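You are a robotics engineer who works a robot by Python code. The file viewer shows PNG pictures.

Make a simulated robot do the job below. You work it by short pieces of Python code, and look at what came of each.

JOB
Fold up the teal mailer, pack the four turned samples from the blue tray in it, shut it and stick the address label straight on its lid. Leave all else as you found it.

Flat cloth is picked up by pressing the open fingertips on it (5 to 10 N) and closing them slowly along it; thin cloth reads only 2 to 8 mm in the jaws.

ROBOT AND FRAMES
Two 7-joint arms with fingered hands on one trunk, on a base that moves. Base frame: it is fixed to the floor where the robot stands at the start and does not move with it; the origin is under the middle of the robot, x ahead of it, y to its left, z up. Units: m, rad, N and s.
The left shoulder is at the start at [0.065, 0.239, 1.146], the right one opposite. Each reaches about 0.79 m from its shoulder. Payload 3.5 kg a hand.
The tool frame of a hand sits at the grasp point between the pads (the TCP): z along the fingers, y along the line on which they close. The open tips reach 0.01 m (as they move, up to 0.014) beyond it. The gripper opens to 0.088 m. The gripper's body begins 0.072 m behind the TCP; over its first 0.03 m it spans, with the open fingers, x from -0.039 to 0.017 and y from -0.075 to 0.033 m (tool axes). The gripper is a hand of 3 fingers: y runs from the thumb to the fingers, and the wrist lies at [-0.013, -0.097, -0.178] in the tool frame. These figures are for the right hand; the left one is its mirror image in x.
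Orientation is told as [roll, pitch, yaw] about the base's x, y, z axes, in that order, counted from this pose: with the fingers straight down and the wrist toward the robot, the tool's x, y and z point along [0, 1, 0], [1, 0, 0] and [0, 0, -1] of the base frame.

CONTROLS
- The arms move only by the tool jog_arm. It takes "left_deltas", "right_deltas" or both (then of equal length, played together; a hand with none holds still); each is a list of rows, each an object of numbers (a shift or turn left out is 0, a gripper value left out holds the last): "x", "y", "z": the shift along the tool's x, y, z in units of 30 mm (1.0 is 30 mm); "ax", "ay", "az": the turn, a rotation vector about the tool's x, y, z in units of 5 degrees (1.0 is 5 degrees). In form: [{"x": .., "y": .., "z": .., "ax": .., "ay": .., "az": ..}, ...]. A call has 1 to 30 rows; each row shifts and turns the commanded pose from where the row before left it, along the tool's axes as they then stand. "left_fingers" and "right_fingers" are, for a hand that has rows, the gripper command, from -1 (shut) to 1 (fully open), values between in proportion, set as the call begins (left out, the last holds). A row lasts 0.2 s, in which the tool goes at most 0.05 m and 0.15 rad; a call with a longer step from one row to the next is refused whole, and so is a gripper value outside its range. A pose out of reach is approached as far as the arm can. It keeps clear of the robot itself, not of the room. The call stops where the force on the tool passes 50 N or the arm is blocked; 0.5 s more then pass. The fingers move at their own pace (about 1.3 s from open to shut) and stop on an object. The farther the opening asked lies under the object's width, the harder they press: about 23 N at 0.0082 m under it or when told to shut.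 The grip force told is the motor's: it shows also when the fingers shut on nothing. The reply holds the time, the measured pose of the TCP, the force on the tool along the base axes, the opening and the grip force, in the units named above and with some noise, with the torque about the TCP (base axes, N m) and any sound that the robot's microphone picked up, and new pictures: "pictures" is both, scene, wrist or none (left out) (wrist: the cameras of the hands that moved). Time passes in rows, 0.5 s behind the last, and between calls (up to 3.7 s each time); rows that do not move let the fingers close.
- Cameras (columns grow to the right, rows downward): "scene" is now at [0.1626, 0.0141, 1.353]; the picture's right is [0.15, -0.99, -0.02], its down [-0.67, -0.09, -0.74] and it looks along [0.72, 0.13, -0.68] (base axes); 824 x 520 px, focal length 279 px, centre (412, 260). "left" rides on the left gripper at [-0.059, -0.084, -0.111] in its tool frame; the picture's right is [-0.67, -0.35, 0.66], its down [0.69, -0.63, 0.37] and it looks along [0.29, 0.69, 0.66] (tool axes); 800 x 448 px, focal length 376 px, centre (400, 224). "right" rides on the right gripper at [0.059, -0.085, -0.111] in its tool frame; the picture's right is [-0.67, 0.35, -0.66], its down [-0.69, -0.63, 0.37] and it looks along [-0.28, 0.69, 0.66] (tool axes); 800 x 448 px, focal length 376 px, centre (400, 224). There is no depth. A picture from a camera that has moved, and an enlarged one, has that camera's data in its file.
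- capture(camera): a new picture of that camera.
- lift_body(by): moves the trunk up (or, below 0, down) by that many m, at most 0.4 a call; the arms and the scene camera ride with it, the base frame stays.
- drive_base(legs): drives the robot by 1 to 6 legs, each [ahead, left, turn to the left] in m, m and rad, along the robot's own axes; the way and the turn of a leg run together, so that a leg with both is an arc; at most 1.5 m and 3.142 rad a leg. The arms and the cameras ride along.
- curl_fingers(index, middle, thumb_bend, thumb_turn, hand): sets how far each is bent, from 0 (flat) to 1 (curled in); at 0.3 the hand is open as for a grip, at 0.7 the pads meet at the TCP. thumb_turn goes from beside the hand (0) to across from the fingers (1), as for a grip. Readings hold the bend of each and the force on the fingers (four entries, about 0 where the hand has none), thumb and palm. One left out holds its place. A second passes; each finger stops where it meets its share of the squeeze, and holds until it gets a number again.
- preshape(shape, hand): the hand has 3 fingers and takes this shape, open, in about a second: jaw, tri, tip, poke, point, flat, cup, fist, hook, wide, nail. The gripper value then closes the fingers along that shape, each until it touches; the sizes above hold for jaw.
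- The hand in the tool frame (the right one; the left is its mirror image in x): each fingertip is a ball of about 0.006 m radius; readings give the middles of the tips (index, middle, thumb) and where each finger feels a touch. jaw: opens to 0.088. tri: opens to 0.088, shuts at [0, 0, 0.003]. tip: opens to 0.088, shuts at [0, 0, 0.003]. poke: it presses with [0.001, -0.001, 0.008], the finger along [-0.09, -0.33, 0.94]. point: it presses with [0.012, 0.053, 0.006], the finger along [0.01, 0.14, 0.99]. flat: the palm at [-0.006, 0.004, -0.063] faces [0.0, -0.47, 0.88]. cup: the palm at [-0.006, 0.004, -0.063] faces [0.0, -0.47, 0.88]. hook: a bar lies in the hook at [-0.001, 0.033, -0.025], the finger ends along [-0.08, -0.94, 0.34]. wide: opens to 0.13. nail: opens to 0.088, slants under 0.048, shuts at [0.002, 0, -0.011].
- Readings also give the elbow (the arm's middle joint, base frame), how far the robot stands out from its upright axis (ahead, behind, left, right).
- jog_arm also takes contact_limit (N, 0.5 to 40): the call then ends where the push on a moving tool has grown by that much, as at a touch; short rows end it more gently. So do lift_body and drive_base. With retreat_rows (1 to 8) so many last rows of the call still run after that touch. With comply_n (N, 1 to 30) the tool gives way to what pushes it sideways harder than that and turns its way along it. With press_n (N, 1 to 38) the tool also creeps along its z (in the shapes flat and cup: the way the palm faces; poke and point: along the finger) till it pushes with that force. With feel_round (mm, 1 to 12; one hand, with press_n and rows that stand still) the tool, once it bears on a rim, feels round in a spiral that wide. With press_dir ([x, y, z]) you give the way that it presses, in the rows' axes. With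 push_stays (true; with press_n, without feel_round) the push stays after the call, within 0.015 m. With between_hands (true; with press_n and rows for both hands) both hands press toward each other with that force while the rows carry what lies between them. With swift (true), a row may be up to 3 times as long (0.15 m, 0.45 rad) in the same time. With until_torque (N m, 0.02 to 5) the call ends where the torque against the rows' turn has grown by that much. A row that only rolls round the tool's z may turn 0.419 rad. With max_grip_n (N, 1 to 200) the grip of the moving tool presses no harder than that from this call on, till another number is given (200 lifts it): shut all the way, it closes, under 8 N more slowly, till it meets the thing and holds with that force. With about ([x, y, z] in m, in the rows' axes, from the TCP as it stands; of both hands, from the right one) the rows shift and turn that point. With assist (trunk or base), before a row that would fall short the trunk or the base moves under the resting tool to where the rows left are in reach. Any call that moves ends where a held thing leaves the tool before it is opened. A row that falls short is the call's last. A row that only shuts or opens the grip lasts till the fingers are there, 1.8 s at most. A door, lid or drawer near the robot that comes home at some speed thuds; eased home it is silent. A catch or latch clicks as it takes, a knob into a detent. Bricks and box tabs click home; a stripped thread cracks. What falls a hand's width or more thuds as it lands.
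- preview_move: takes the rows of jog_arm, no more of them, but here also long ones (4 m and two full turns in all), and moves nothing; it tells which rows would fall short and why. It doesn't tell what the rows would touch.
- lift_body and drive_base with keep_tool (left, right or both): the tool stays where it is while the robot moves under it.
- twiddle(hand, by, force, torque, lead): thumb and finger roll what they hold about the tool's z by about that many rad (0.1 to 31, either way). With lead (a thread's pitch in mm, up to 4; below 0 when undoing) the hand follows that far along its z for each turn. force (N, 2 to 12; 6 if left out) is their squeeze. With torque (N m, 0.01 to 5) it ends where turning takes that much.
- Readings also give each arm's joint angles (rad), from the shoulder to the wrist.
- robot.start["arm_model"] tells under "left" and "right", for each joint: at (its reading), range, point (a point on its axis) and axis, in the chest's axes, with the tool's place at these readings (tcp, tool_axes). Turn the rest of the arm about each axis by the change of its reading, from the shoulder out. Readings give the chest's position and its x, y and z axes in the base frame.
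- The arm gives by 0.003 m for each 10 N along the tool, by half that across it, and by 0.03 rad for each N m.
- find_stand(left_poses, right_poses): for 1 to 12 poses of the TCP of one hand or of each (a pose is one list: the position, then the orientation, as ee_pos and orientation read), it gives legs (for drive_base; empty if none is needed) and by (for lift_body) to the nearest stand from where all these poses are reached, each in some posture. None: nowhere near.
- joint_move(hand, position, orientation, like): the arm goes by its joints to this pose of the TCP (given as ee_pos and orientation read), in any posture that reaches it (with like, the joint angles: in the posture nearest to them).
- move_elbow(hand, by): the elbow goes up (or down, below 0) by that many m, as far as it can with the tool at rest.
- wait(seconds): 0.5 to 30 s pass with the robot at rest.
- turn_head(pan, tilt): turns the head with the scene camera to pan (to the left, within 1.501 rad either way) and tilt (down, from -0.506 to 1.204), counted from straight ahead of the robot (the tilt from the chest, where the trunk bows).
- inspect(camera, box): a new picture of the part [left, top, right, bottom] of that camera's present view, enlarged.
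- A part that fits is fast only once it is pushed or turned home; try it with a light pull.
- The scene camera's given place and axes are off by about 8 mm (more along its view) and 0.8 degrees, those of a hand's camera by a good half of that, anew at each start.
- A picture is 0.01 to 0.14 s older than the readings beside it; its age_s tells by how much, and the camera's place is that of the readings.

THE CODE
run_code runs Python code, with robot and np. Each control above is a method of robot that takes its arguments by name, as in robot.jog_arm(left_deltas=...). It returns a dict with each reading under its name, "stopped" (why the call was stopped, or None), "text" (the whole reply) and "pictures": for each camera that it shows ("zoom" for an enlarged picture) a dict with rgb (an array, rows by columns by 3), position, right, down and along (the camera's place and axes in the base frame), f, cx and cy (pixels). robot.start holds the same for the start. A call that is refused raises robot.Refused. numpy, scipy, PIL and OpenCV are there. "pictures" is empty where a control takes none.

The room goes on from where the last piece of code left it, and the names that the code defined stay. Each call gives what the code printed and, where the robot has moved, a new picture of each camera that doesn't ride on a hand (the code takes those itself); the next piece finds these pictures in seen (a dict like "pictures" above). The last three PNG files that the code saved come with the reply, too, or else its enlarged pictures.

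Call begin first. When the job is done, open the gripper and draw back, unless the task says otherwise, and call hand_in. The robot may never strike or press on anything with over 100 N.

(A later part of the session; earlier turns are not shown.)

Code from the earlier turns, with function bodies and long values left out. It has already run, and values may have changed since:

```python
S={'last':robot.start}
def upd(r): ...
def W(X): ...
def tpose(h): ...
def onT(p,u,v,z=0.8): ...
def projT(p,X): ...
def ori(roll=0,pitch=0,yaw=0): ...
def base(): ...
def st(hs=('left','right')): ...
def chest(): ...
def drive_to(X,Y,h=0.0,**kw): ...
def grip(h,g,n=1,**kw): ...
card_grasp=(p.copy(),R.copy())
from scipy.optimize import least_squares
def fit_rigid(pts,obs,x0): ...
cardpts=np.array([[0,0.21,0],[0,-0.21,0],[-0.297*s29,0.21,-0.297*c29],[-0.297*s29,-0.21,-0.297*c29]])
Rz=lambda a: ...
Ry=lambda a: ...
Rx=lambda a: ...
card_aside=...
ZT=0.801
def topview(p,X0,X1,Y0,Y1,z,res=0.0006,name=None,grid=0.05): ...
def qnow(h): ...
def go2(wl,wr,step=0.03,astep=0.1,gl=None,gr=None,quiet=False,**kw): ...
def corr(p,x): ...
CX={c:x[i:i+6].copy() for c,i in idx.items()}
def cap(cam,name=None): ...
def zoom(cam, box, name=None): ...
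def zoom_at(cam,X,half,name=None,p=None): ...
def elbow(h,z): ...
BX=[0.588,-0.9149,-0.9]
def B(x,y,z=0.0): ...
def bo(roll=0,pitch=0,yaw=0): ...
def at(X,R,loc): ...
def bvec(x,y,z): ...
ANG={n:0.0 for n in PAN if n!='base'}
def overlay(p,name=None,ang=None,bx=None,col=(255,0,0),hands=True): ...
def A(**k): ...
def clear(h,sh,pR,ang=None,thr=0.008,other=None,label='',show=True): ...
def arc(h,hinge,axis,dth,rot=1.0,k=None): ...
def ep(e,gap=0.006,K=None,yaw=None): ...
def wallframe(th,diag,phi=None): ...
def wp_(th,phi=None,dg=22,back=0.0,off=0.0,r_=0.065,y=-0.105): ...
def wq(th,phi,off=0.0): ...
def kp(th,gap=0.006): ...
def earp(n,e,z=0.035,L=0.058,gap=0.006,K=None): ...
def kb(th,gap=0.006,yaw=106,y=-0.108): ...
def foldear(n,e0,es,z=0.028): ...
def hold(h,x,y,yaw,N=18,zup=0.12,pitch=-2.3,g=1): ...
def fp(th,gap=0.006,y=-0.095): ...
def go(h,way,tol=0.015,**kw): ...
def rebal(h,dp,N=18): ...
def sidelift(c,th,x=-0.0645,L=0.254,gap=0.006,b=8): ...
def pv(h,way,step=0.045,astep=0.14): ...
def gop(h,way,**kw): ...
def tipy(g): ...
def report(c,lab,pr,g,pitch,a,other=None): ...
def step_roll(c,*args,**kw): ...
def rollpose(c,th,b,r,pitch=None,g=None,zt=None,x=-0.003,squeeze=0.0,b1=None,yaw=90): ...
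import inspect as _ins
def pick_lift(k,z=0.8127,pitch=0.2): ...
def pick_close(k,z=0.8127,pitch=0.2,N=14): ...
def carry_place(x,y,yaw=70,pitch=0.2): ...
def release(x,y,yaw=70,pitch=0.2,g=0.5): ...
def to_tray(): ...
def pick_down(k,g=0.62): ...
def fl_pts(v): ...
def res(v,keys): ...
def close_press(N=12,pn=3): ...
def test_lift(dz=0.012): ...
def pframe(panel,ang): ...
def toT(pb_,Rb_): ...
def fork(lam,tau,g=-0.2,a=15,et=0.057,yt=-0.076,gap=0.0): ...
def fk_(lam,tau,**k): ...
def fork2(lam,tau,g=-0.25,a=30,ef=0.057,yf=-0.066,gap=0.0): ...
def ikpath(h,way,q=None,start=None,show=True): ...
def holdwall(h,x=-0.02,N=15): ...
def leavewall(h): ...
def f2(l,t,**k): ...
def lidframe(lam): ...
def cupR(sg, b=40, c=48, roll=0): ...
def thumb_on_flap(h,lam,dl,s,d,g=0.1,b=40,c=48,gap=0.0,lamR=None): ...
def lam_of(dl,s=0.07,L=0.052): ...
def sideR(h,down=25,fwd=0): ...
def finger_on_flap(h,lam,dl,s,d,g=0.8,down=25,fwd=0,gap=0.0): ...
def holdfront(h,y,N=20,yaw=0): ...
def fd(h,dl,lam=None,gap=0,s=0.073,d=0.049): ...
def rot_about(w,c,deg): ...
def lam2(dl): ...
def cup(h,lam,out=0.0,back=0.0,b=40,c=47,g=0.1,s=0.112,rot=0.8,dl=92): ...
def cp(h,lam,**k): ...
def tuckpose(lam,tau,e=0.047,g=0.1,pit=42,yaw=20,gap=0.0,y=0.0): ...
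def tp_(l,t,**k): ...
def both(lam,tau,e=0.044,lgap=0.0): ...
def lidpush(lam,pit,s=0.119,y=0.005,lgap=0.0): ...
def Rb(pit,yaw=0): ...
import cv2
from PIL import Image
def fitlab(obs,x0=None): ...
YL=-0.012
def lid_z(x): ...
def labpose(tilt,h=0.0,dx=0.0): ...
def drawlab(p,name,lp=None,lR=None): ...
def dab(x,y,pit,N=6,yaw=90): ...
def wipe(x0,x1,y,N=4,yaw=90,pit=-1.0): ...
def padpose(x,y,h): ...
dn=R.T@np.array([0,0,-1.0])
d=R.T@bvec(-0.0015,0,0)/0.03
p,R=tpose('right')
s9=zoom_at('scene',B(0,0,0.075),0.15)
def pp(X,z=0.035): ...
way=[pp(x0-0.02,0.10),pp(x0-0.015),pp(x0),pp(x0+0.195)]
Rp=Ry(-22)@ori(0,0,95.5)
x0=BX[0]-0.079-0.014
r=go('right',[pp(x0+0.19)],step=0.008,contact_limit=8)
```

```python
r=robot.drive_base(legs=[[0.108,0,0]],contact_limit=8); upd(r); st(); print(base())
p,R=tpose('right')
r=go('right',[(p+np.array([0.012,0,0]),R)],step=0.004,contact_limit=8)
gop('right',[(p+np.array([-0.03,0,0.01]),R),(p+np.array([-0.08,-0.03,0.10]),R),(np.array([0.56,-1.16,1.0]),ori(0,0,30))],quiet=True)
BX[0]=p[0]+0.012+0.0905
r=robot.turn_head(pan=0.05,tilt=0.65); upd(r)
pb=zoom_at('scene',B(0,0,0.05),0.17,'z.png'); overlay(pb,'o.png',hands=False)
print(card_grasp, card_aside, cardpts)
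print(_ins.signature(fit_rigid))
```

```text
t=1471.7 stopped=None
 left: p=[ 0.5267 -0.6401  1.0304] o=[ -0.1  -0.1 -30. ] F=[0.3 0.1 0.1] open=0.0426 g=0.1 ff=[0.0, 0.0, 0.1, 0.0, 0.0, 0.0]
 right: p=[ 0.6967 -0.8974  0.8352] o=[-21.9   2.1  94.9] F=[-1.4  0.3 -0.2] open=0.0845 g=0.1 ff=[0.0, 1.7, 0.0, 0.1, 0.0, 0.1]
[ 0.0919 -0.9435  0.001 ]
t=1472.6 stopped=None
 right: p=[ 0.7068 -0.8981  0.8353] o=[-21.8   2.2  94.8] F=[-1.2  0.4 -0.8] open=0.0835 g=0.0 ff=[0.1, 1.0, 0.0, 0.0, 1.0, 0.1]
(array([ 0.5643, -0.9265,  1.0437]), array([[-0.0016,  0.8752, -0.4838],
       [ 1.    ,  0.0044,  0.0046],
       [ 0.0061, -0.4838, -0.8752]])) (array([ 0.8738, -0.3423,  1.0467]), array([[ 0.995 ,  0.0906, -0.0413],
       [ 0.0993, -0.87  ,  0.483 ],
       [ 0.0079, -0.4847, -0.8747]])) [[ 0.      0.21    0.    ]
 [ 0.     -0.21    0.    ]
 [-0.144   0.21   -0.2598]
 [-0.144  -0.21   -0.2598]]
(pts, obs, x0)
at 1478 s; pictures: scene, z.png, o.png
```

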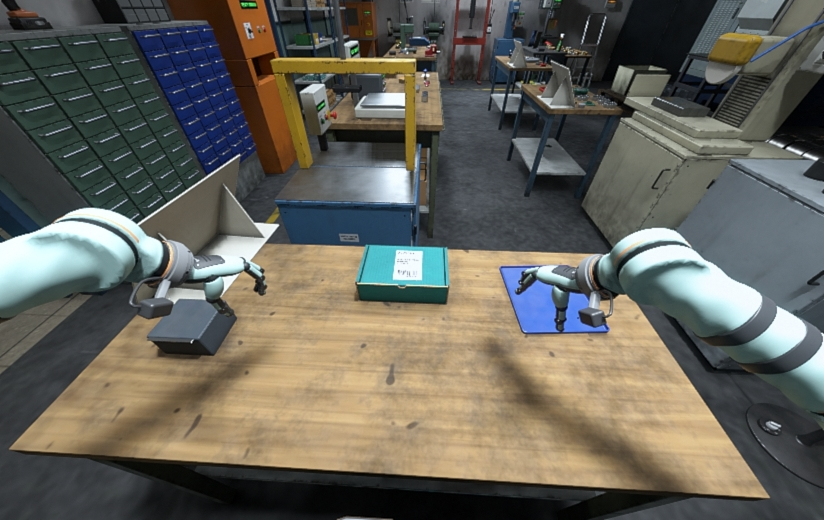

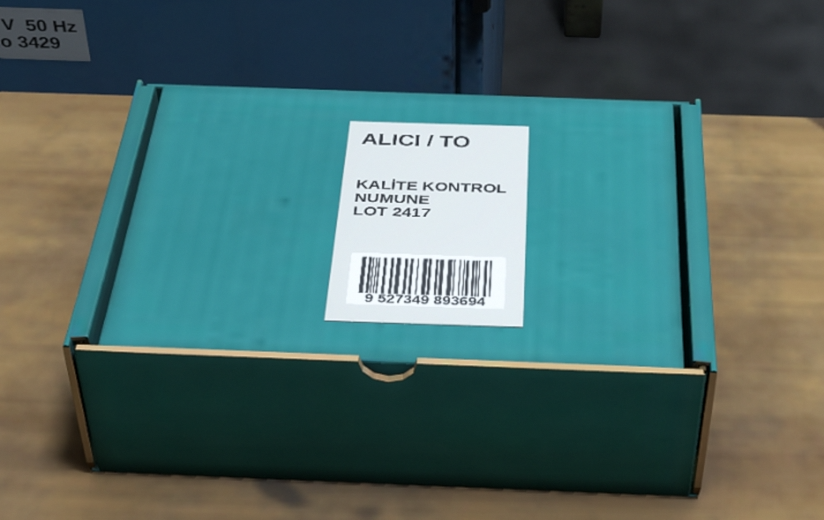

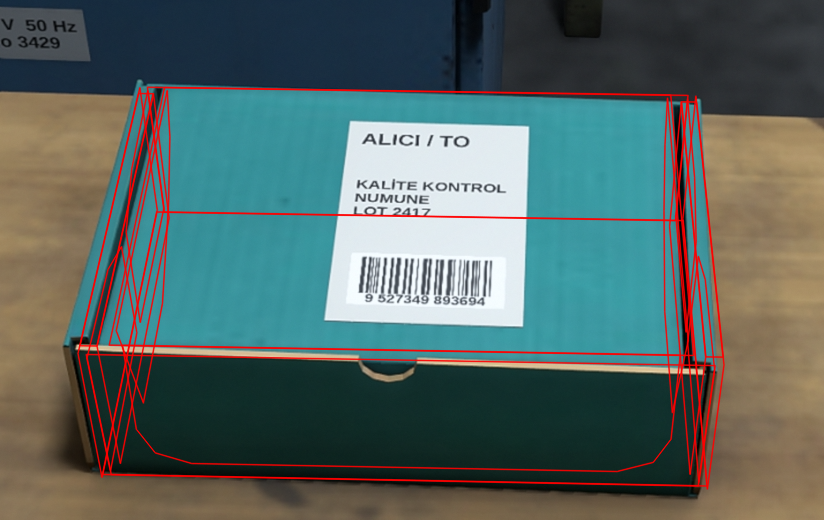

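```python
r=drive_to(0.0,-0.94,0.0)
r=robot.lift_body(by=0.07); upd(r)
b=base()
r=go2([(np.array([b[0]+0.43,b[1]+0.17,1.10]),ori(0,-10,-25))],[(np.array([b[0]+0.44,b[1]-0.2,1.13]),ori(0,-5,20))],gl=0,gr=0)
elbow('left',1.08); chest()
print(qnow('left'),qnow('right'))
r=robot.turn_head(pan=1.1,tilt=0.6); upd(r)
```

```text
drive None [-0.0003 -0.9454  0.001 ]
t=1483.1 stopped=None
 left: p=[ 0.4269 -0.7729  1.102 ] o=[ -0.1 -10.1 -25. ] F=[-0.4  0.2 -0.4] open=0.0426 g=0.0 ff=[0.0, 0.0, 0.1, 0.0, 0.0, 0.1]
 right: p=[ 0.4397 -1.146   1.1294] o=[-0.1 -5.  20.3] F=[-0.3  0.  -0.8] open=0.0438 g=0.0 ff=[0.0, 0.1, 0.0, 0.0, 0.0, 0.0]
left elbow [ 0.1827 -0.5249  1.0812] [ 0.513  0.698 -0.253  2.323  1.335 -1.909  1.073]
chest [-0.0165 -0.9405  1.2733] bow 1.9 travel [-0.349, 0.106] base [ 0.0001 -0.9453  0.001 ] out [0.494, 0.257, 0.486, 0.567] elbows [ 0.1827 -0.5249  1.0812] [ 0.1918 -1.4376  1.264 ]
[ 0.513  0.698 -0.253  2.323  1.335 -1.909  1.073] [ 0.918  1.323 -0.726  2.269  1.454 -1.393  1.244]
at 1486 s; pictures: scene
```

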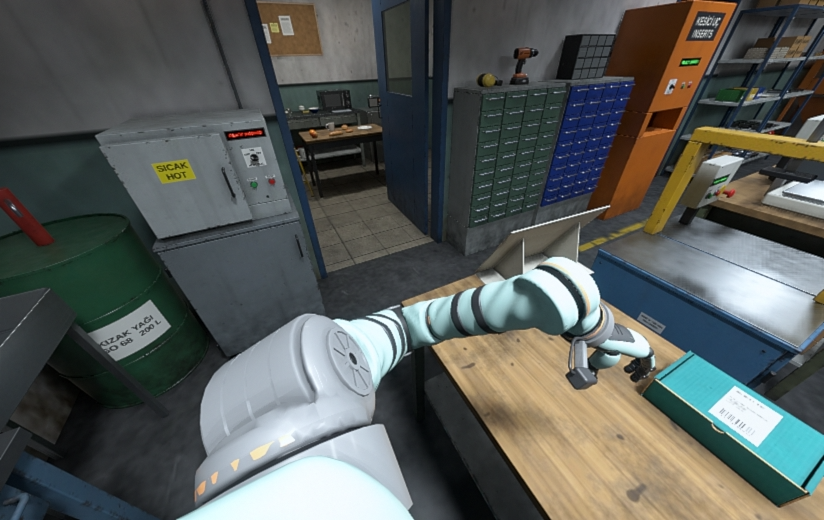

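```python
sc=cap('scene')
for nm,uv_ in {'cab1':(224,358),'cab2':(326,312),'drum':(196,372),'drum2':(130,402),'door':(444,243),'drawers':(467,256),'orange':(583,226)}.items(): print(nm,onT(sc,*uv_,0.0).round(2))
```

```text
cab1 [-0.53  0.67 -0.  ]
cab2 [0.13 0.76 0.  ]
drum [-0.68  0.64  0.  ]
drum2 [-0.99  0.6   0.  ]
door [1.41 1.14 0.  ]
drawers [1.47 0.84 0.  ]
orange [2.89 0.69 0.  ]
at 1486 s; pictures: none, as the robot has not moved
```

```python
b=base()
gop('left',[(np.array([b[0]+0.44,b[1]+0.10,1.15]),ori(0,-15,-25))],quiet=True)
elbow('left',1.03); chest()
r=drive_to(0.02,0.16,0.0); print(r['stopped'])
r=drive_to(0.38,0.20,0.0); print(r['stopped'])
r=robot.turn_head(pan=-0.6,tilt=0.7); upd(r); chest()
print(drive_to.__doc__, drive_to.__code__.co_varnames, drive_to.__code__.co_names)
```

```text
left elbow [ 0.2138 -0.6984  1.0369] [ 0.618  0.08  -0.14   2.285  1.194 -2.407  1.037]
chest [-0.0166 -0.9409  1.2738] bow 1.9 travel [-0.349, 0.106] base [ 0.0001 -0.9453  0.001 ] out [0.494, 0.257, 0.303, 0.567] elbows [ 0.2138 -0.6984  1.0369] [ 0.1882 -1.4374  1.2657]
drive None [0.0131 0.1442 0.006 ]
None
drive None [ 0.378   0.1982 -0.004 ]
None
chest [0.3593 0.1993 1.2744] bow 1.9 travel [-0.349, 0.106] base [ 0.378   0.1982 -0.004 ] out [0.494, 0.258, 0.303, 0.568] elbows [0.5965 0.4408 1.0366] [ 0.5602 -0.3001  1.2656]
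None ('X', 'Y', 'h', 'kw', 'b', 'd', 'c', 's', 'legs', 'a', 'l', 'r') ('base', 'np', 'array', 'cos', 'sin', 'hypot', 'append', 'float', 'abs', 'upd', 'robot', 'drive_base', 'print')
at 1500 s; pictures: scene
```

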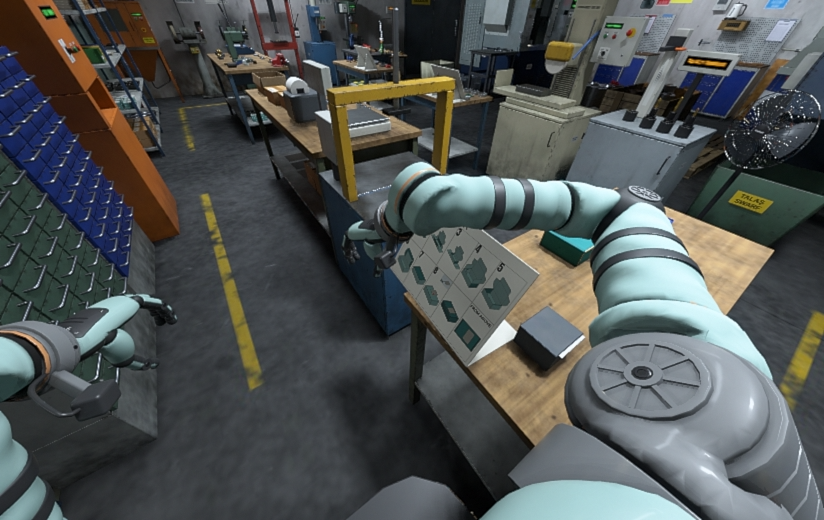

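```python
p,R=tpose('right'); gop('right',[(p+np.array([0,0,0.04]),R)],quiet=True)
r=robot.drive_base(legs=[[0,0,-np.pi/2+0.004]]); upd(r); print(r['stopped'],base())
r=drive_to(1.03,0.16,-np.pi/2); print(r['stopped']); chest(); st()
r=robot.turn_head(pan=-0.2,tilt=0.8); upd(r)
```

```text
None [ 0.3765  0.1989 -1.571 ]
drive None [ 1.0371  0.1611 -1.568 ]
None
chest [1.0332 0.1803 1.2734] bow 1.9 travel [-0.349, 0.106] base [ 1.0371  0.1611 -1.568 ] out [0.494, 0.249, 0.301, 0.568] elbows [ 1.276  -0.0538  1.038 ] [ 0.5374 -0.0293  1.2894]
t=1509.0 stopped=None
 left: p=[ 1.1271 -0.2788  1.1488] o=[   0.1  -14.8 -114.9] F=[-0.4  0.4  0.1] open=0.0426 g=0.1 ff=[0.0, 0.1, 0.0, 0.1, 0.0, 0.0]
 right: p=[ 0.8282 -0.2768  1.17  ] o=[  0.   -5.2 -69.8] F=[-0.1  0.6 -0.4] open=0.0438 g=0.0 ff=[0.0, 0.1, 0.0, 0.0, 0.1, 0.0]
at 1510 s; pictures: scene
```

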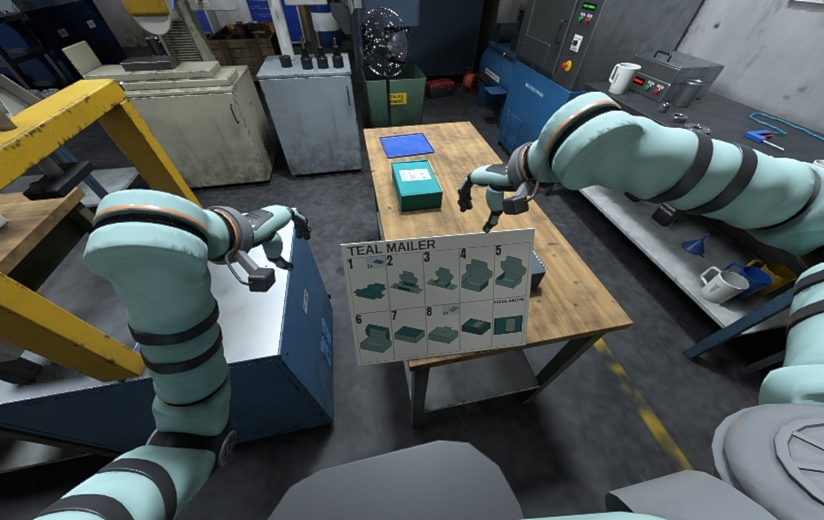

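```python
pc=zoom('scene',[325,215,555,375],'c.png')
z=zoom('scene',[420,290,535,360],'c2.png')
z=zoom('scene',[350,300,450,365],'c3.png')
```

```text
at 1510 s; pictures: c.png, c2.png, c3.png
```

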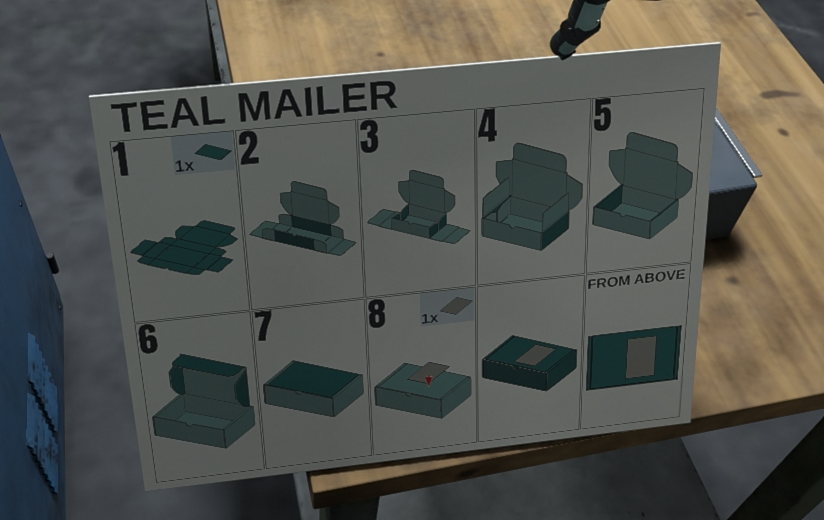

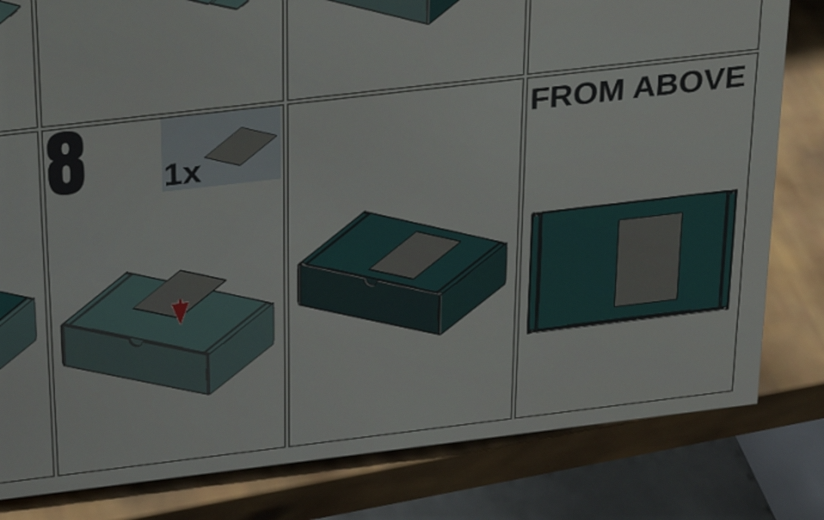

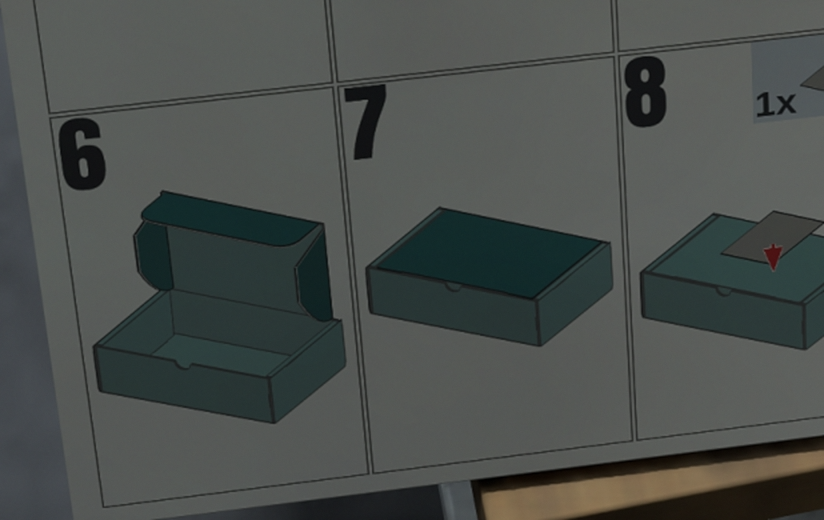

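```python
def fitcard(obs,x0,full=False):
    def pose_(v):
        return (np.array(v[:3]),Rz(v[5])@Ry(v[4])@Rx(v[3])) if full else (np.array([v[0],v[1],v[2]]),Rz(v[3]))
    def res(v):
        c,R=pose_(v); o=[]
        for p,i,u,w in obs: o+=list(np.array(projT(p,c+R@cardpts[i]))[:2]-np.array([u,w]))
        return o
    s=least_squares(res,x0,x_scale=[.001]*3+[1]*(len(x0)-3)); print('card',s.x.round(4),'res',s.fun.round(1)); return pose_(s.x)
ob=[(pc,0,89,96),(pc,1,720,43),(pc,2,146,490),(pc,3,690,422)]
cc,cR=fitcard(ob,[0.87,-0.36,1.07,-94]); fitcard(ob,[0.87,-0.36,1.07,0,0,-94],True)
gl=card_grasp[0]-np.array([0.579,-0.927,1.07]); print(gl)
gp=cc+cR@gl; gR=cR@ori(0,29,0); print(gp, card_aside[0])
pre=gp-0.06*gR[:,2]
print(pv('right',[(pre+np.array([0,0,0.04]),gR),(pre,gR),(gp,gR)])); ikpath('right',[(pre+np.array([0,0,0.04]),gR),(gp,gR),(gp+np.array([0,0,0.18]),gR)])
```

```text
card [  0.8584  -0.3444   1.0681 -93.9564] res [-1.2  3.   3.2  1.5 -1.6 -2.  -0.5 -3.3]
card [  0.8576  -0.3489   1.0653   0.0458   1.4763 -94.0249] res [ 0.7  0.5 -0.3  0.5 -1.6 -0.2  1.2 -1. ]
[-0.0147  0.0005 -0.0263]
[ 0.86   -0.3297  1.0418] [ 0.8738 -0.3423  1.0467]
True
   [ 1.45  0.89 -1.14  1.4   2.12 -1.93  1.51] err 0.0000 margin 0.33 elbow [ 0.66 -0.14  1.31]
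   [ 1.28  0.9  -1.18  1.56  1.91 -1.75  1.53] err 0.0000 margin 0.78 elbow [ 0.64 -0.13  1.26]
   [ 1.68  0.99 -1.24  1.48  2.37 -2.02  1.6 ] err 0.0000 margin 0.49 elbow [ 0.65 -0.13  1.37]
at 1510 s; pictures: scene
```

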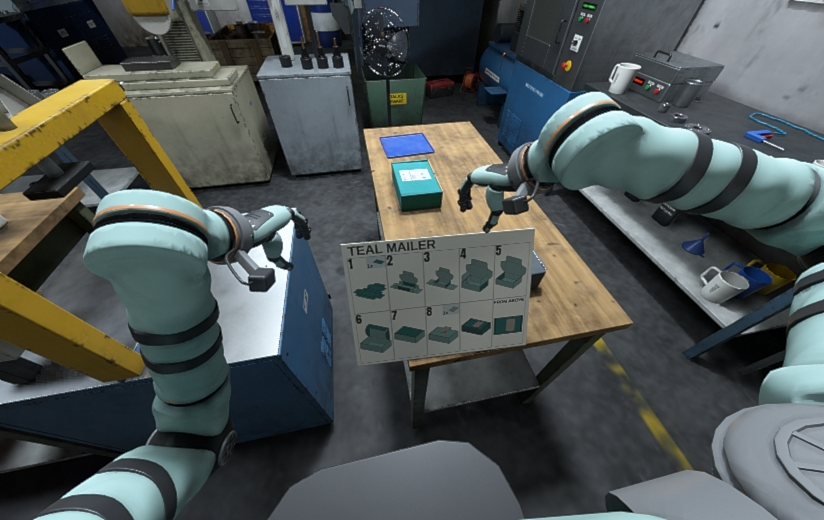

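```python
r=gop('right',[(pre+np.array([0,0,0.04]),gR),(pre,gR)],grip=0.1,max_grip_n=200)
def drawcard(p,c,R,name):
    im=p['rgb'].copy()
    def seg(a,b):
        pts=[c+R@(cardpts[a]+(cardpts[b]-cardpts[a])*t) for t in np.linspace(0,1,60)]
        for X in pts:
            if (W(X)-np.array(p['position']))@np.array(p['along'])>0.03:
                u=projT(p,X); cv2.circle(im,(int(u[0]),int(u[1])),1,(255,0,0),-1)
    for a,b in [(0,1),(1,3),(3,2),(2,0)]: seg(a,b)
    Image.fromarray(im).save(name)
rc=cap('right'); drawcard(rc,cc,cR,'ro.png')
```

```text
t=1512.8 stopped=None
 right: p=[ 0.8579 -0.3583  1.0934] o=[ -0.5  29.2 -94.4] F=[ 0.1  0.1 -0.4] open=0.0472 g=0.2 ff=[0.0, 0.0, 0.1, 0.0, 0.0, 0.1]
at 1513 s; pictures: scene, ro.png
```

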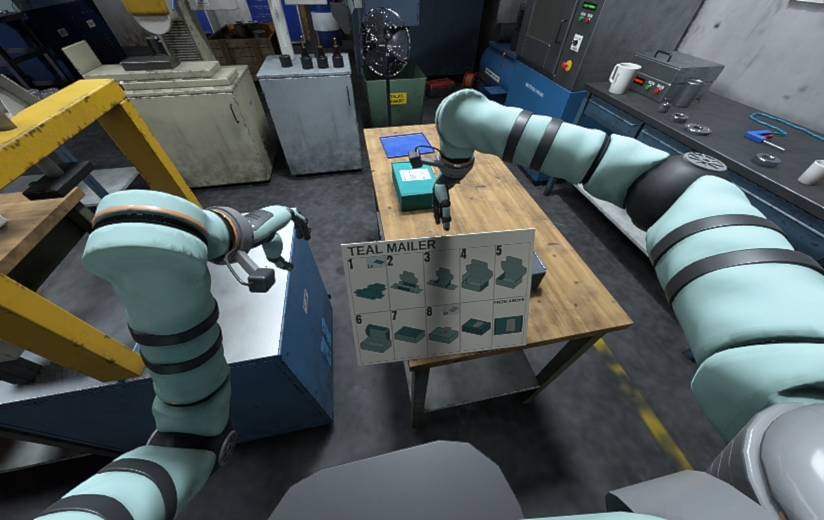

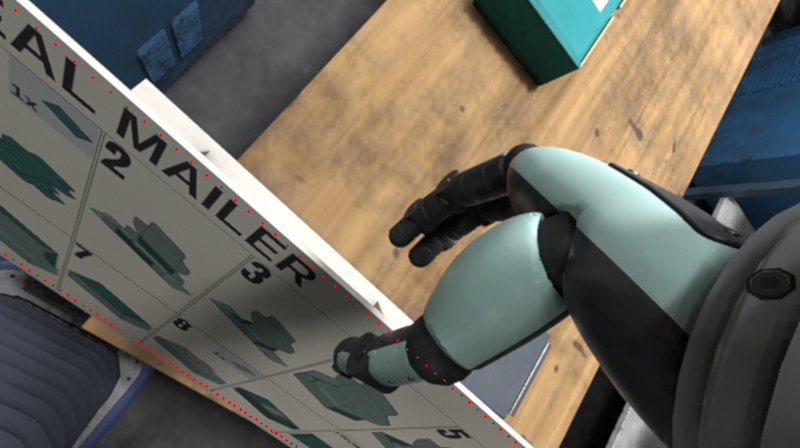

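```python
gp2=gp+np.array([0,-0.005,0.0])
r=go('right',[(gp2,gR)],step=0.008,contact_limit=3)
r=robot.jog_arm(right_deltas=[{}]*7,right_fingers=-1,max_grip_n=200); upd(r); st(['right']); print(S['last'].get('right_touch'))
fw_=-(cR@np.array([1,0,0.]))
r=go('right',[(gp2+np.array([0,0,0.01])+0.012*fw_,gR),(gp2+np.array([0,0,0.022])+0.03*fw_,gR),(gp2+np.array([0,0,0.06])+0.035*fw_,gR)],step=0.004,tol=1)
r=robot.wait(seconds=1.5); upd(r); st(['right']); print(S['last']['right_mean force'])
pc=zoom('scene',[300,170,580,380],'c.png')
```

```text
t=1515.6 stopped=None
 right: p=[ 0.8603 -0.3339  1.0428] o=[  0.1  29.1 -94. ] F=[-0.3  0.  -0.2] open=0.0472 g=0.0 ff=[0.0, 0.0, 0.0, 0.1, 0.0, 0.0]
t=1518.7 stopped=None
 right: p=[ 0.8602 -0.3341  1.0424] o=[  0.1  28.9 -93.8] F=[0.7 0.8 0.2] open=0.0 g=22.8 ff=[15.5, 5.6, 0.0, 0.1, 20.9, 0.1]
[[0.0052, 0.001, 0.0042], [-0.0094, 0.001, 0.0017], [0.0012, -0.0024, 0.0022]]
t=1523.0 stopped=None
 right: p=[ 0.8633 -0.3011  1.1027] o=[  0.1  29.2 -93.7] F=[-0.9 -0.4 -2.9] open=0.0 g=22.9 ff=[16.9, 6.6, 0.1, 0.1, 22.6, 0.0]
t=1524.5 stopped=None
 right: p=[ 0.8625 -0.3005  1.1024] o=[  0.2  29.2 -93.7] F=[ 0.4  0.1 -3.1] open=0.0 g=23.1 ff=[17.0, 6.2, 0.0, 0.0, 22.3, 0.1]
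[-0.17, -0.01, -2.7]
at 1525 s; pictures: scene, c.png
```

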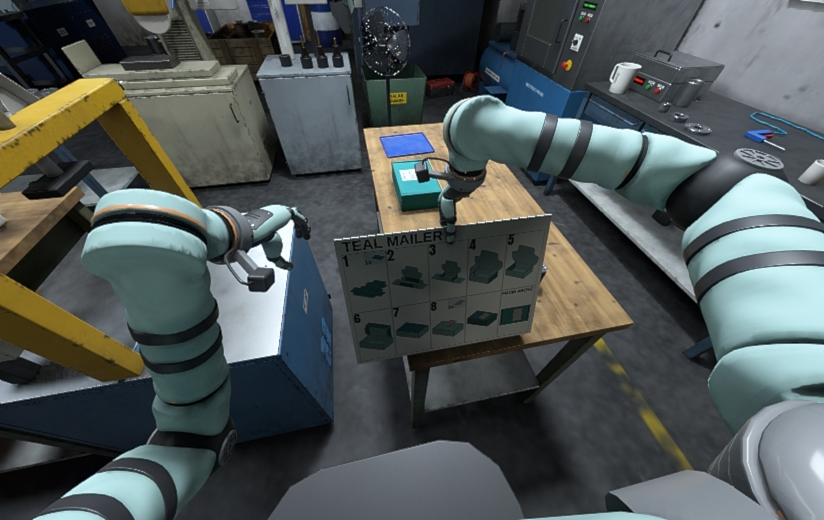

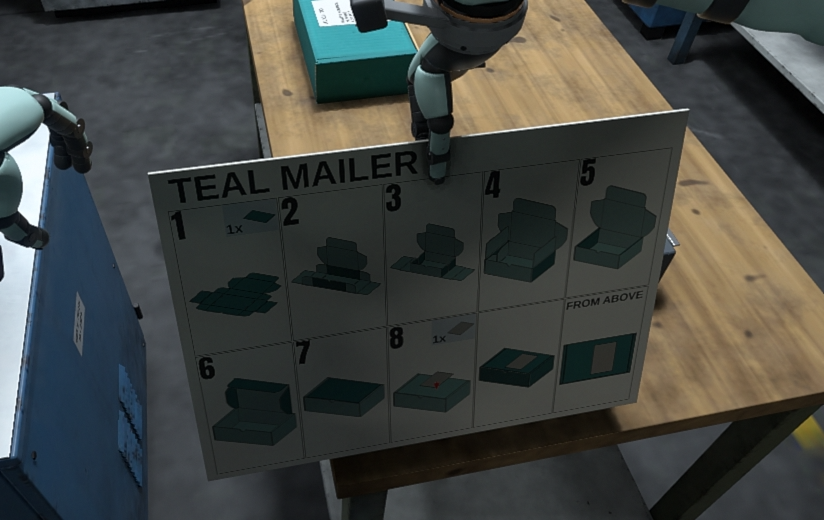

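```python
p,R=tpose('left'); gop('left',[(p+np.array([0.07,0.0,0]),R)],quiet=True)
p,R=tpose('right'); r=gop('right',[(np.array([p[0],p[1],1.22]),gR)],step=0.01); chest()
r=drive_to(0.40,0.20,-np.pi/2); print(r['stopped']); st(['right']); chest()
```

```text
t=1528.6 stopped=None
 right: p=[ 0.8634 -0.302   1.2201] o=[ -0.3  29.1 -94. ] F=[-0.4  0.3 -3. ] open=0.0 g=23.7 ff=[17.0, 6.2, 0.0, 0.1, 22.5, 0.1]
chest [1.0355 0.1795 1.2733] bow 1.9 travel [-0.349, 0.106] base [ 1.037   0.1612 -1.568 ] out [0.529, 0.249, 0.38, 0.468] elbows [ 1.356  -0.0471  1.0477] [ 0.6351 -0.1215  1.3614]
drive None [ 0.4009  0.2011 -1.566 ]
None
t=1532.3 stopped=None
 right: p=[ 0.2317 -0.2637  1.2191] o=[ -0.5  29.2 -93.9] F=[ 1.   0.8 -2.7] open=0.0 g=22.6 ff=[17.0, 6.2, 0.0, 0.1, 21.9, 0.0]
chest [0.4026 0.2155 1.273 ] bow 2.0 travel [-0.349, 0.106] base [ 0.4009  0.2011 -1.566 ] out [0.529, 0.246, 0.382, 0.466] elbows [ 0.7205 -0.0091  1.0451] [-0.0009 -0.0861  1.3614]
at 1532 s; pictures: scene
```

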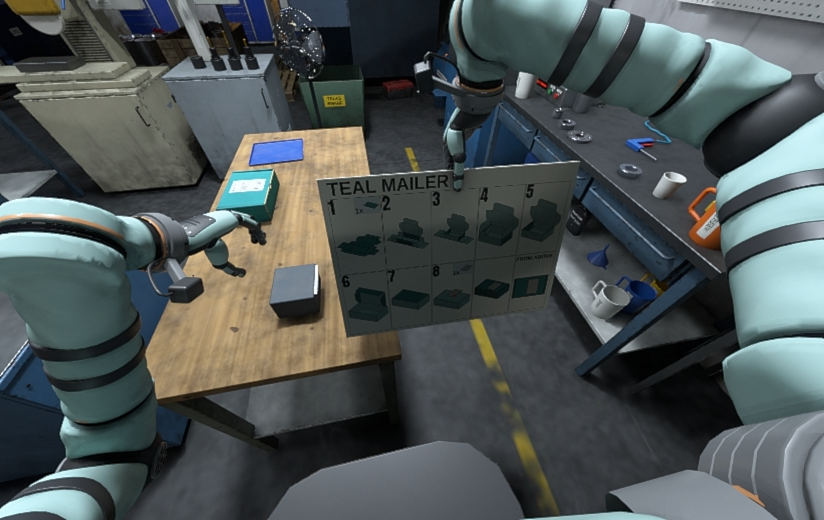

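```python
r=robot.drive_base(legs=[[0,0,1.566]]); upd(r); print(r['stopped'],base())
assert r['stopped'] is None
r=drive_to(0.02,0.15,0.0); print(r['stopped']); assert r['stopped'] is None
r=drive_to(0.04,-0.755,0.0); print(r['stopped']); st(['right']); chest()
r=robot.turn_head(pan=-0.3,tilt=0.7); upd(r)
```

```text
None [0.3984 0.2014 0.017 ]
drive None [0.0227 0.1496 0.005 ]
None
drive None [ 0.0305 -0.763  -0.01  ]
None
t=1545.0 stopped=None
 right: p=[ 0.4892 -0.946   1.2192] o=[-0.2 29.1 -5. ] F=[ 0.4 -0.4 -2.7] open=0.0 g=23.1 ff=[16.2, 6.4, 0.1, 0.1, 21.5, 0.0]
chest [ 0.0131 -0.7665  1.2746] bow 1.9 travel [-0.349, 0.106] base [ 0.0305 -0.763  -0.01  ] out [0.528, 0.261, 0.38, 0.47] elbows [ 0.2459 -0.4494  1.0472] [ 0.3062 -1.1717  1.3615]
at 1546 s; pictures: scene
```

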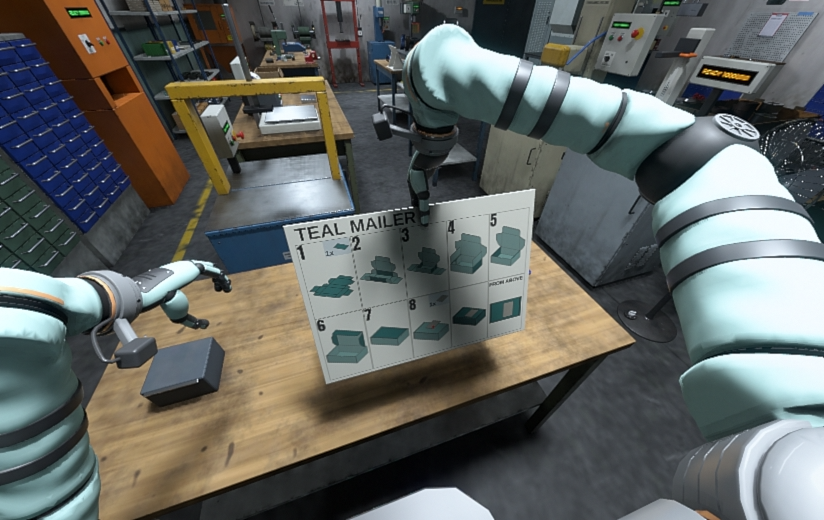

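```python
Rc=ori(0,29,0)
r=gop('right',[(np.array([0.52,-0.927,1.20]),Rc),(np.array([0.525,-0.927,1.095]),Rc)],step=0.01,astep=0.03)
r=robot.wait(seconds=1); upd(r)
pc=zoom_at('scene',np.array([0.49,-0.927,0.98]),0.27,'c.png')
```

```text
t=1550.2 stopped=None
 right: p=[ 0.5276 -0.9281  1.0948] o=[-0.2 29.  -0.1] F=[ 0.3 -0.2 -3.2] open=0.0 g=22.3 ff=[16.4, 6.1, 0.0, 0.0, 21.6, 0.1]
at 1551 s; pictures: scene, c.png
```

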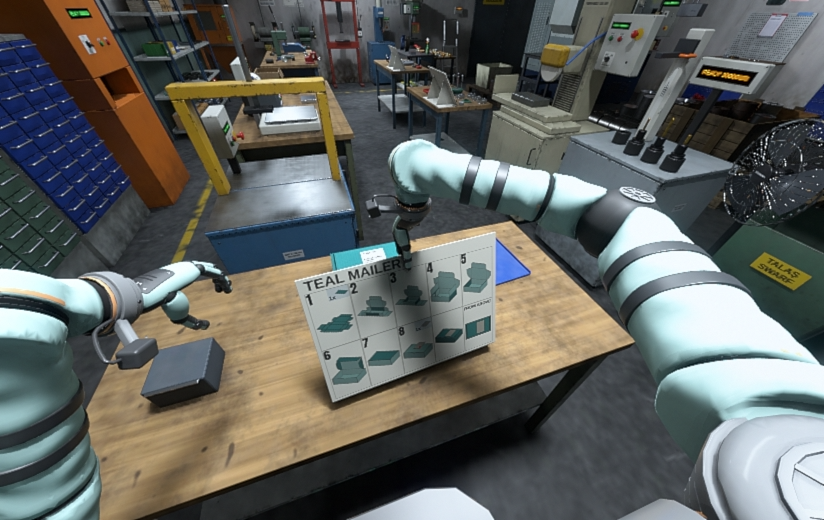

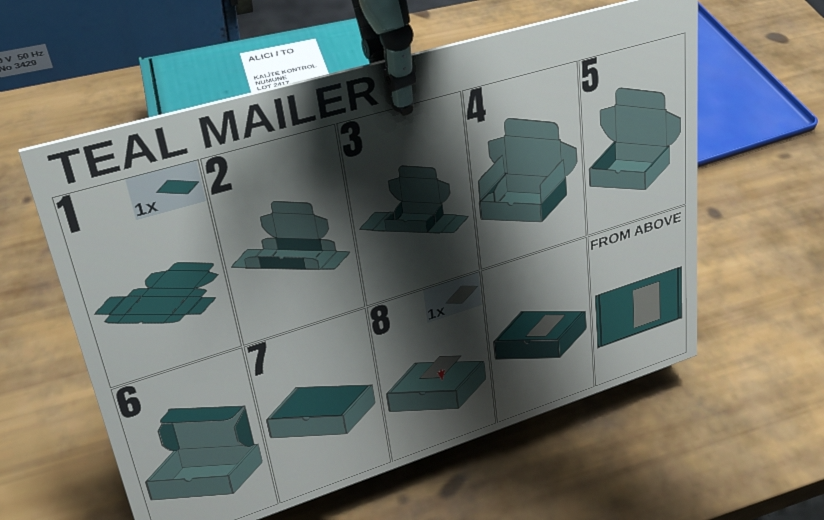

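```python
pc=zoom('scene',[245,215,555,415],'c.png')
```

```text
at 1551 s; pictures: c.png
```

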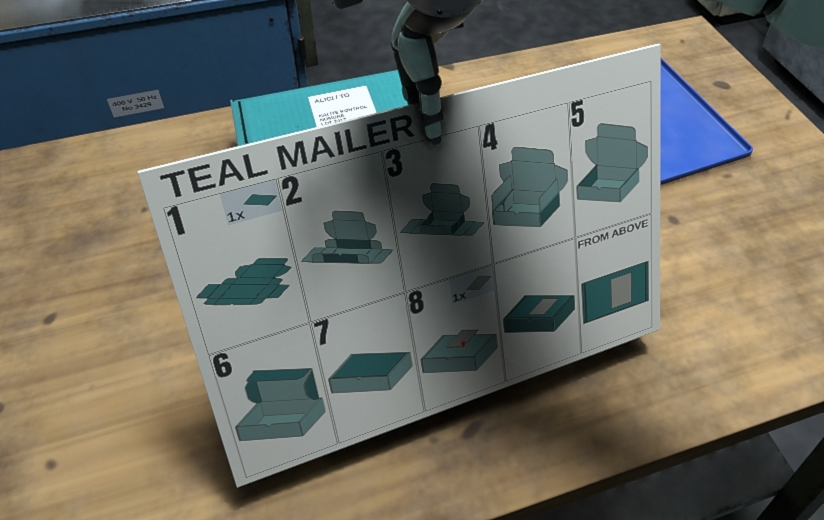

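```python
c2,R2=fitcard([(pc,0,138,172),(pc,1,660,44),(pc,2,237,487),(pc,3,659,327)],[0.535,-0.927,1.12,0,-10,0],True)
bl=c2+R2@cardpts[2]; br=c2+R2@cardpts[3]; print(bl,br, 'TCP',tpose('right')[0])
yaw=np.degrees(np.arctan2(-(bl-br)[0],(bl-br)[1])); print('yaw',yaw)
```

```text
card [ 0.5299 -0.9282  1.1211  0.2353 -8.6037  3.335 ] res [ 0.4  0.3 -0.2 -0.  -0.7 -0.1  0.5 -0.3]
[ 0.4141 -0.7235  0.8436] [ 0.4388 -1.1428  0.8419] TCP [ 0.5275 -0.9282  1.0949]
yaw 3.3702202107795682
at 1551 s; pictures: none, as the robot has not moved
```

```python
Rc=ori(0,29,-3.4)
r=go('right',[(np.array([0.526,-0.927,1.075]),Rc)],step=0.006,astep=0.02,quiet=True)
r=go('right',[(np.array([0.526,-0.927,1.054]),Rc)],step=0.002,contact_limit=2)
p,_=tpose('right'); z0=p[2]
edge=np.array([0.526-0.101,-0.927,ZT]); v=np.array([0.526,-0.927,z0])-edge
for a in (2,4,6,8,9):
    r=go('right',[(edge+Ry(a)@v,Rc)],step=0.003,tol=1,quiet=True)
    r=robot.wait(seconds=0.5); upd(r); print(a,tpose('right')[0].round(4),S['last']['right_mean force'])
    if S['last']['right_mean force'][2]>2: break
pc=zoom('scene',[245,225,555,425],'c.png')
```

```text
t=1554.9 stopped=None
 right: p=[ 0.5257 -0.9242  1.0539] o=[ 0.  29.2 -3.7] F=[-0.3  0.6 -1.7] open=0.0 g=22.9 ff=[16.2, 6.0, 0.0, 0.1, 21.4, 0.1]
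2 [ 0.5347 -0.9279  1.0507] [-0.06, 0.12, -1.98]
4 [ 0.5434 -0.9277  1.0461] [0.27, 0.82, -0.91]
6 [ 0.5508 -0.927   1.0423] [0.08, -0.59, -0.52]
8 [ 0.561  -0.9269  1.0409] [-2.4, -2.22, 11.08]
at 1562 s; pictures: scene, c.png
```

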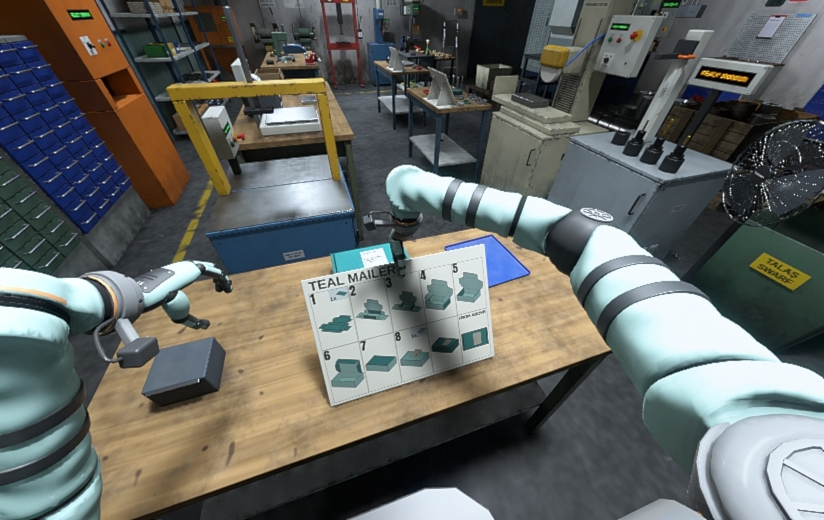

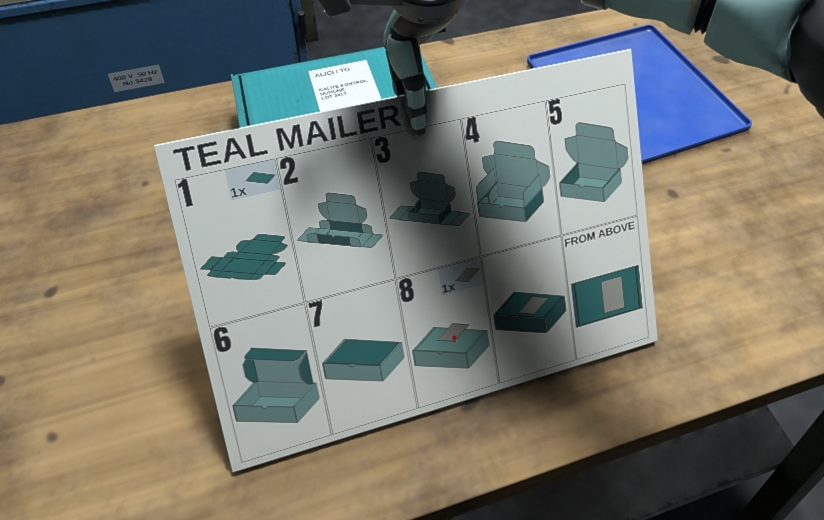

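```python
p,R=tpose('right')
r=robot.jog_arm(right_deltas=[dict(zip('xyz',map(float,R.T@np.array([0,0,0.003])/0.03))),{},{},{}]); upd(r); st(['right']); print(S['last']['right_mean force'])
c2,R2=fitcard([(pc,0,155,145),(pc,1,631,49),(pc,2,232,472),(pc,3,657,341)],[0.575,-0.927,1.07,0,0,0],True)
print(c2+R2@cardpts[2], c2+R2@cardpts[3])
```

```text
t=1562.4 stopped=None
 right: p=[ 0.5641 -0.9275  1.0415] o=[-0.1 29.3 -3.1] F=[ 0.2 -0.2  3.3] open=0.0 g=23.5 ff=[15.9, 6.3, 0.0, 0.1, 23.4, 0.1]
[-0.48, -0.55, 3.15]
card [ 0.5701 -0.9273  1.0666  0.3644  2.3769 -0.5672] res [-0.  -0.1 -0.2  1.2 -0.7  0.   1.  -1.2]
[ 0.4177 -0.7141  0.8144] [ 0.4134 -1.1341  0.8117]
at 1562 s; pictures: scene
```

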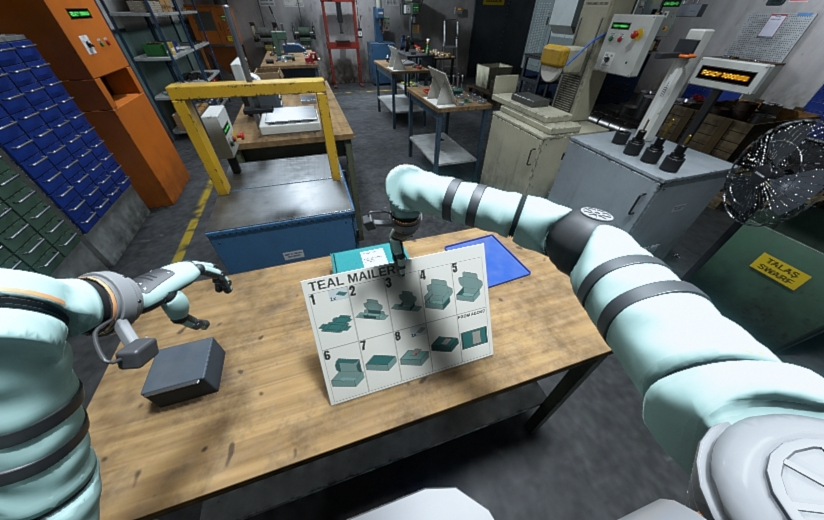

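```python
grip('right',-0.75,n=4); grip('right',0.1,n=3)
p,R=tpose('right')
r=go('right',[(p-0.08*R[:,2],R)],step=0.012)
r=gop('right',[(np.array([0.56,-0.95,1.17]),ori(0,10,0))],quiet=True)
rb=cap('right','r.png')
pc=zoom('scene',[245,225,555,425],'c.png')
```

```text
t=1565.0 stopped=None
 right: p=[ 0.5644 -0.9272  1.042 ] o=[ 0.  29.3 -3.2] F=[-0.3 -0.3  0.2] open=0.0115 g=0.2 ff=[0.0, 0.0, 0.0, 0.1, 0.0, 0.0]
t=1566.5 stopped=None
 right: p=[ 0.5644 -0.9272  1.042 ] o=[ 0.  29.3 -3.2] F=[-0.9 -0.3 -0.3] open=0.047 g=0.1 ff=[0.0, 0.1, 0.0, 0.0, 0.0, 0.0]
t=1568.2 stopped=None
 right: p=[ 0.5996 -0.9303  1.1109] o=[ 0.  29.3 -3.2] F=[-0.1 -0.3  0.8] open=0.047 g=0.0 ff=[0.0, 0.1, 0.1, 0.0, 0.1, 0.0]
at 1570 s; pictures: scene, r.png, c.png
```

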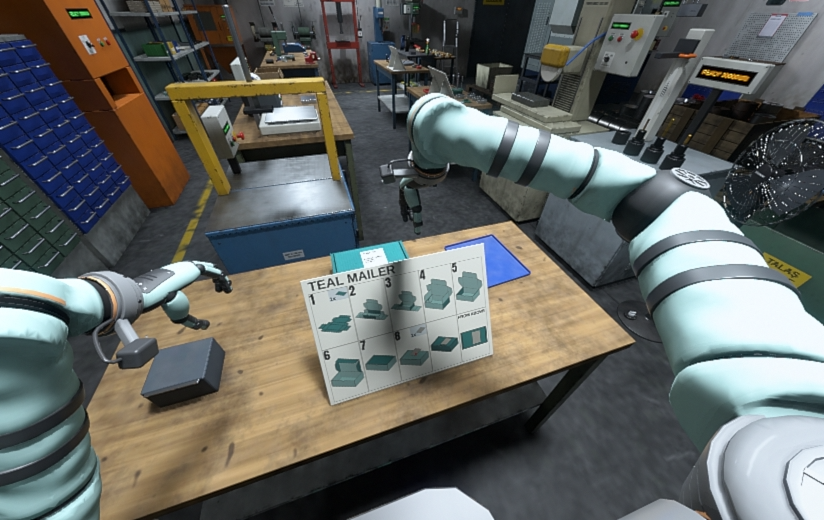

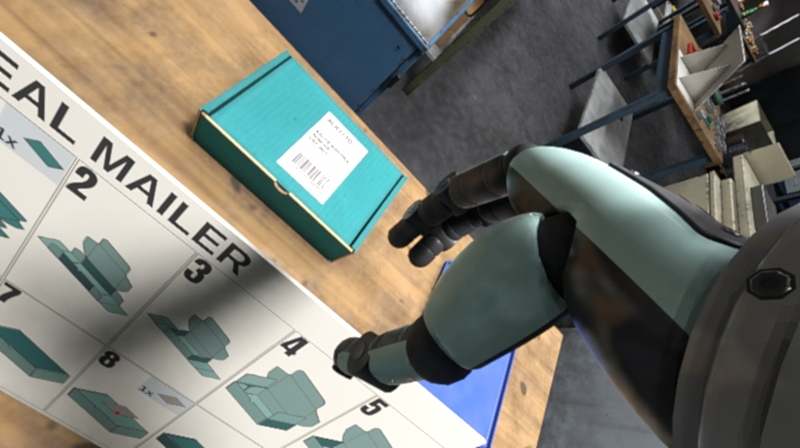

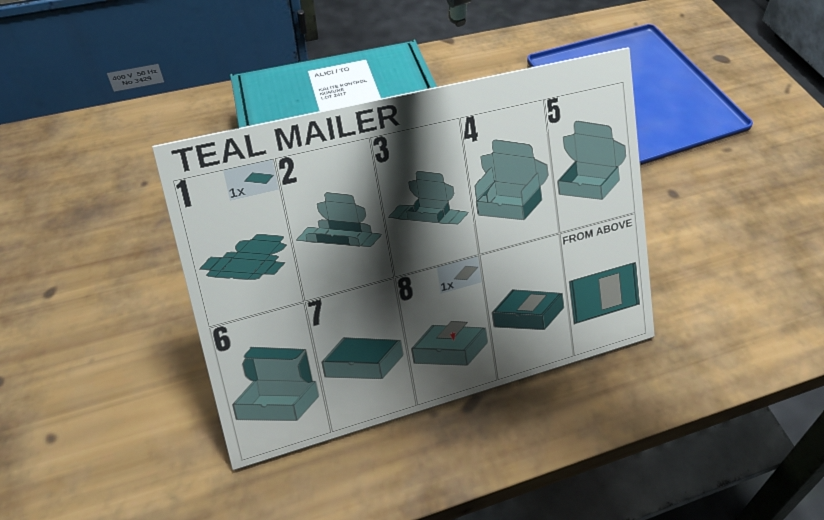

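```python
c2,R2=fitcard([(pc,0,153,146),(pc,1,629,48),(pc,2,231,469),(pc,3,653,337)],[0.575,-0.927,1.07,0,0,0],True)
rbz=zoom('right',[170,30,430,280],'b.png')
r=gop('right',[(np.array([0.50,-1.0,1.19]),ori(0,0,10))],quiet=True,grip=1)
r=drive_to(-0.17,-0.80,0.0); print(r['stopped'])
grip('left',1,n=2); grip('right',1,n=2)
r=robot.turn_head(pan=-0.1,tilt=0.6); upd(r)
sn=cap('scene')
s0=corr(robot.start['pictures']['scene'],CX['scene']) if 'pictures' in robot.start else None
drawcard(s0,c2,R2,'s0.png')
im=np.array(Image.open('s0.png').convert('RGB'))
for X in [(0.872,-1.187,0.812),(0.886,-1.403,0.812),(0.632,-1.204,0.812),(0.643,-1.418,0.812),(0.5314,-0.357,0.877),(0.5316,-0.4568,0.877)]:
    u=projT(s0,np.array(X)); cv2.circle(im,(int(round(u[0])),int(round(u[1]))),2,(0,255,0),-1)
Image.fromarray(cv2.resize(im,None,fx=1.6,fy=1.6)).save('s0.png')
im=sn['rgb'].copy()
for X in [(0.872,-1.187,0.812),(0.886,-1.403,0.812),(0.632,-1.204,0.812),(0.643,-1.418,0.812),(0.5314,-0.357,0.877),(0.5316,-0.4568,0.877)]:
    u=projT(sn,np.array(X)); cv2.circle(im,(int(round(u[0])),int(round(u[1]))),2,(0,255,0),-1)
Image.fromarray(cv2.resize(im,None,fx=1.6,fy=1.6)).save('sn.png')
print(S['last']['text'].split('\n')[-1])
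```

```text
card [ 0.5724 -0.9264  1.0658  0.4036  1.4275 -0.2507] res [-0.1 -0.3 -0.2  1.2 -0.4  0.1  0.9 -1.1]
drive None [-0.1737 -0.7996 -0.008 ]
None
t=1574.3 stopped=None
 left: p=[ 0.2708 -0.6441  1.1488] o=[  0.  -14.9 -25.7] F=[ 0.2 -0.2 -0.6] open=0.0874 g=0.2 ff=[0.0, 0.1, 0.0, 0.0, 0.0, 0.0]
t=1574.9 stopped=None
 right: p=[ 0.2987 -1.0343  1.1894] o=[-0.3 -0.3 10.1] F=[-0.6  0.2 -0.3] open=0.0804 g=0.1 ff=[0.0, 0.0, 0.0, 0.1, 0.0, 0.0]
stops so far: 1
at 1576 s; pictures: scene, b.png, s0.png, sn.png
```

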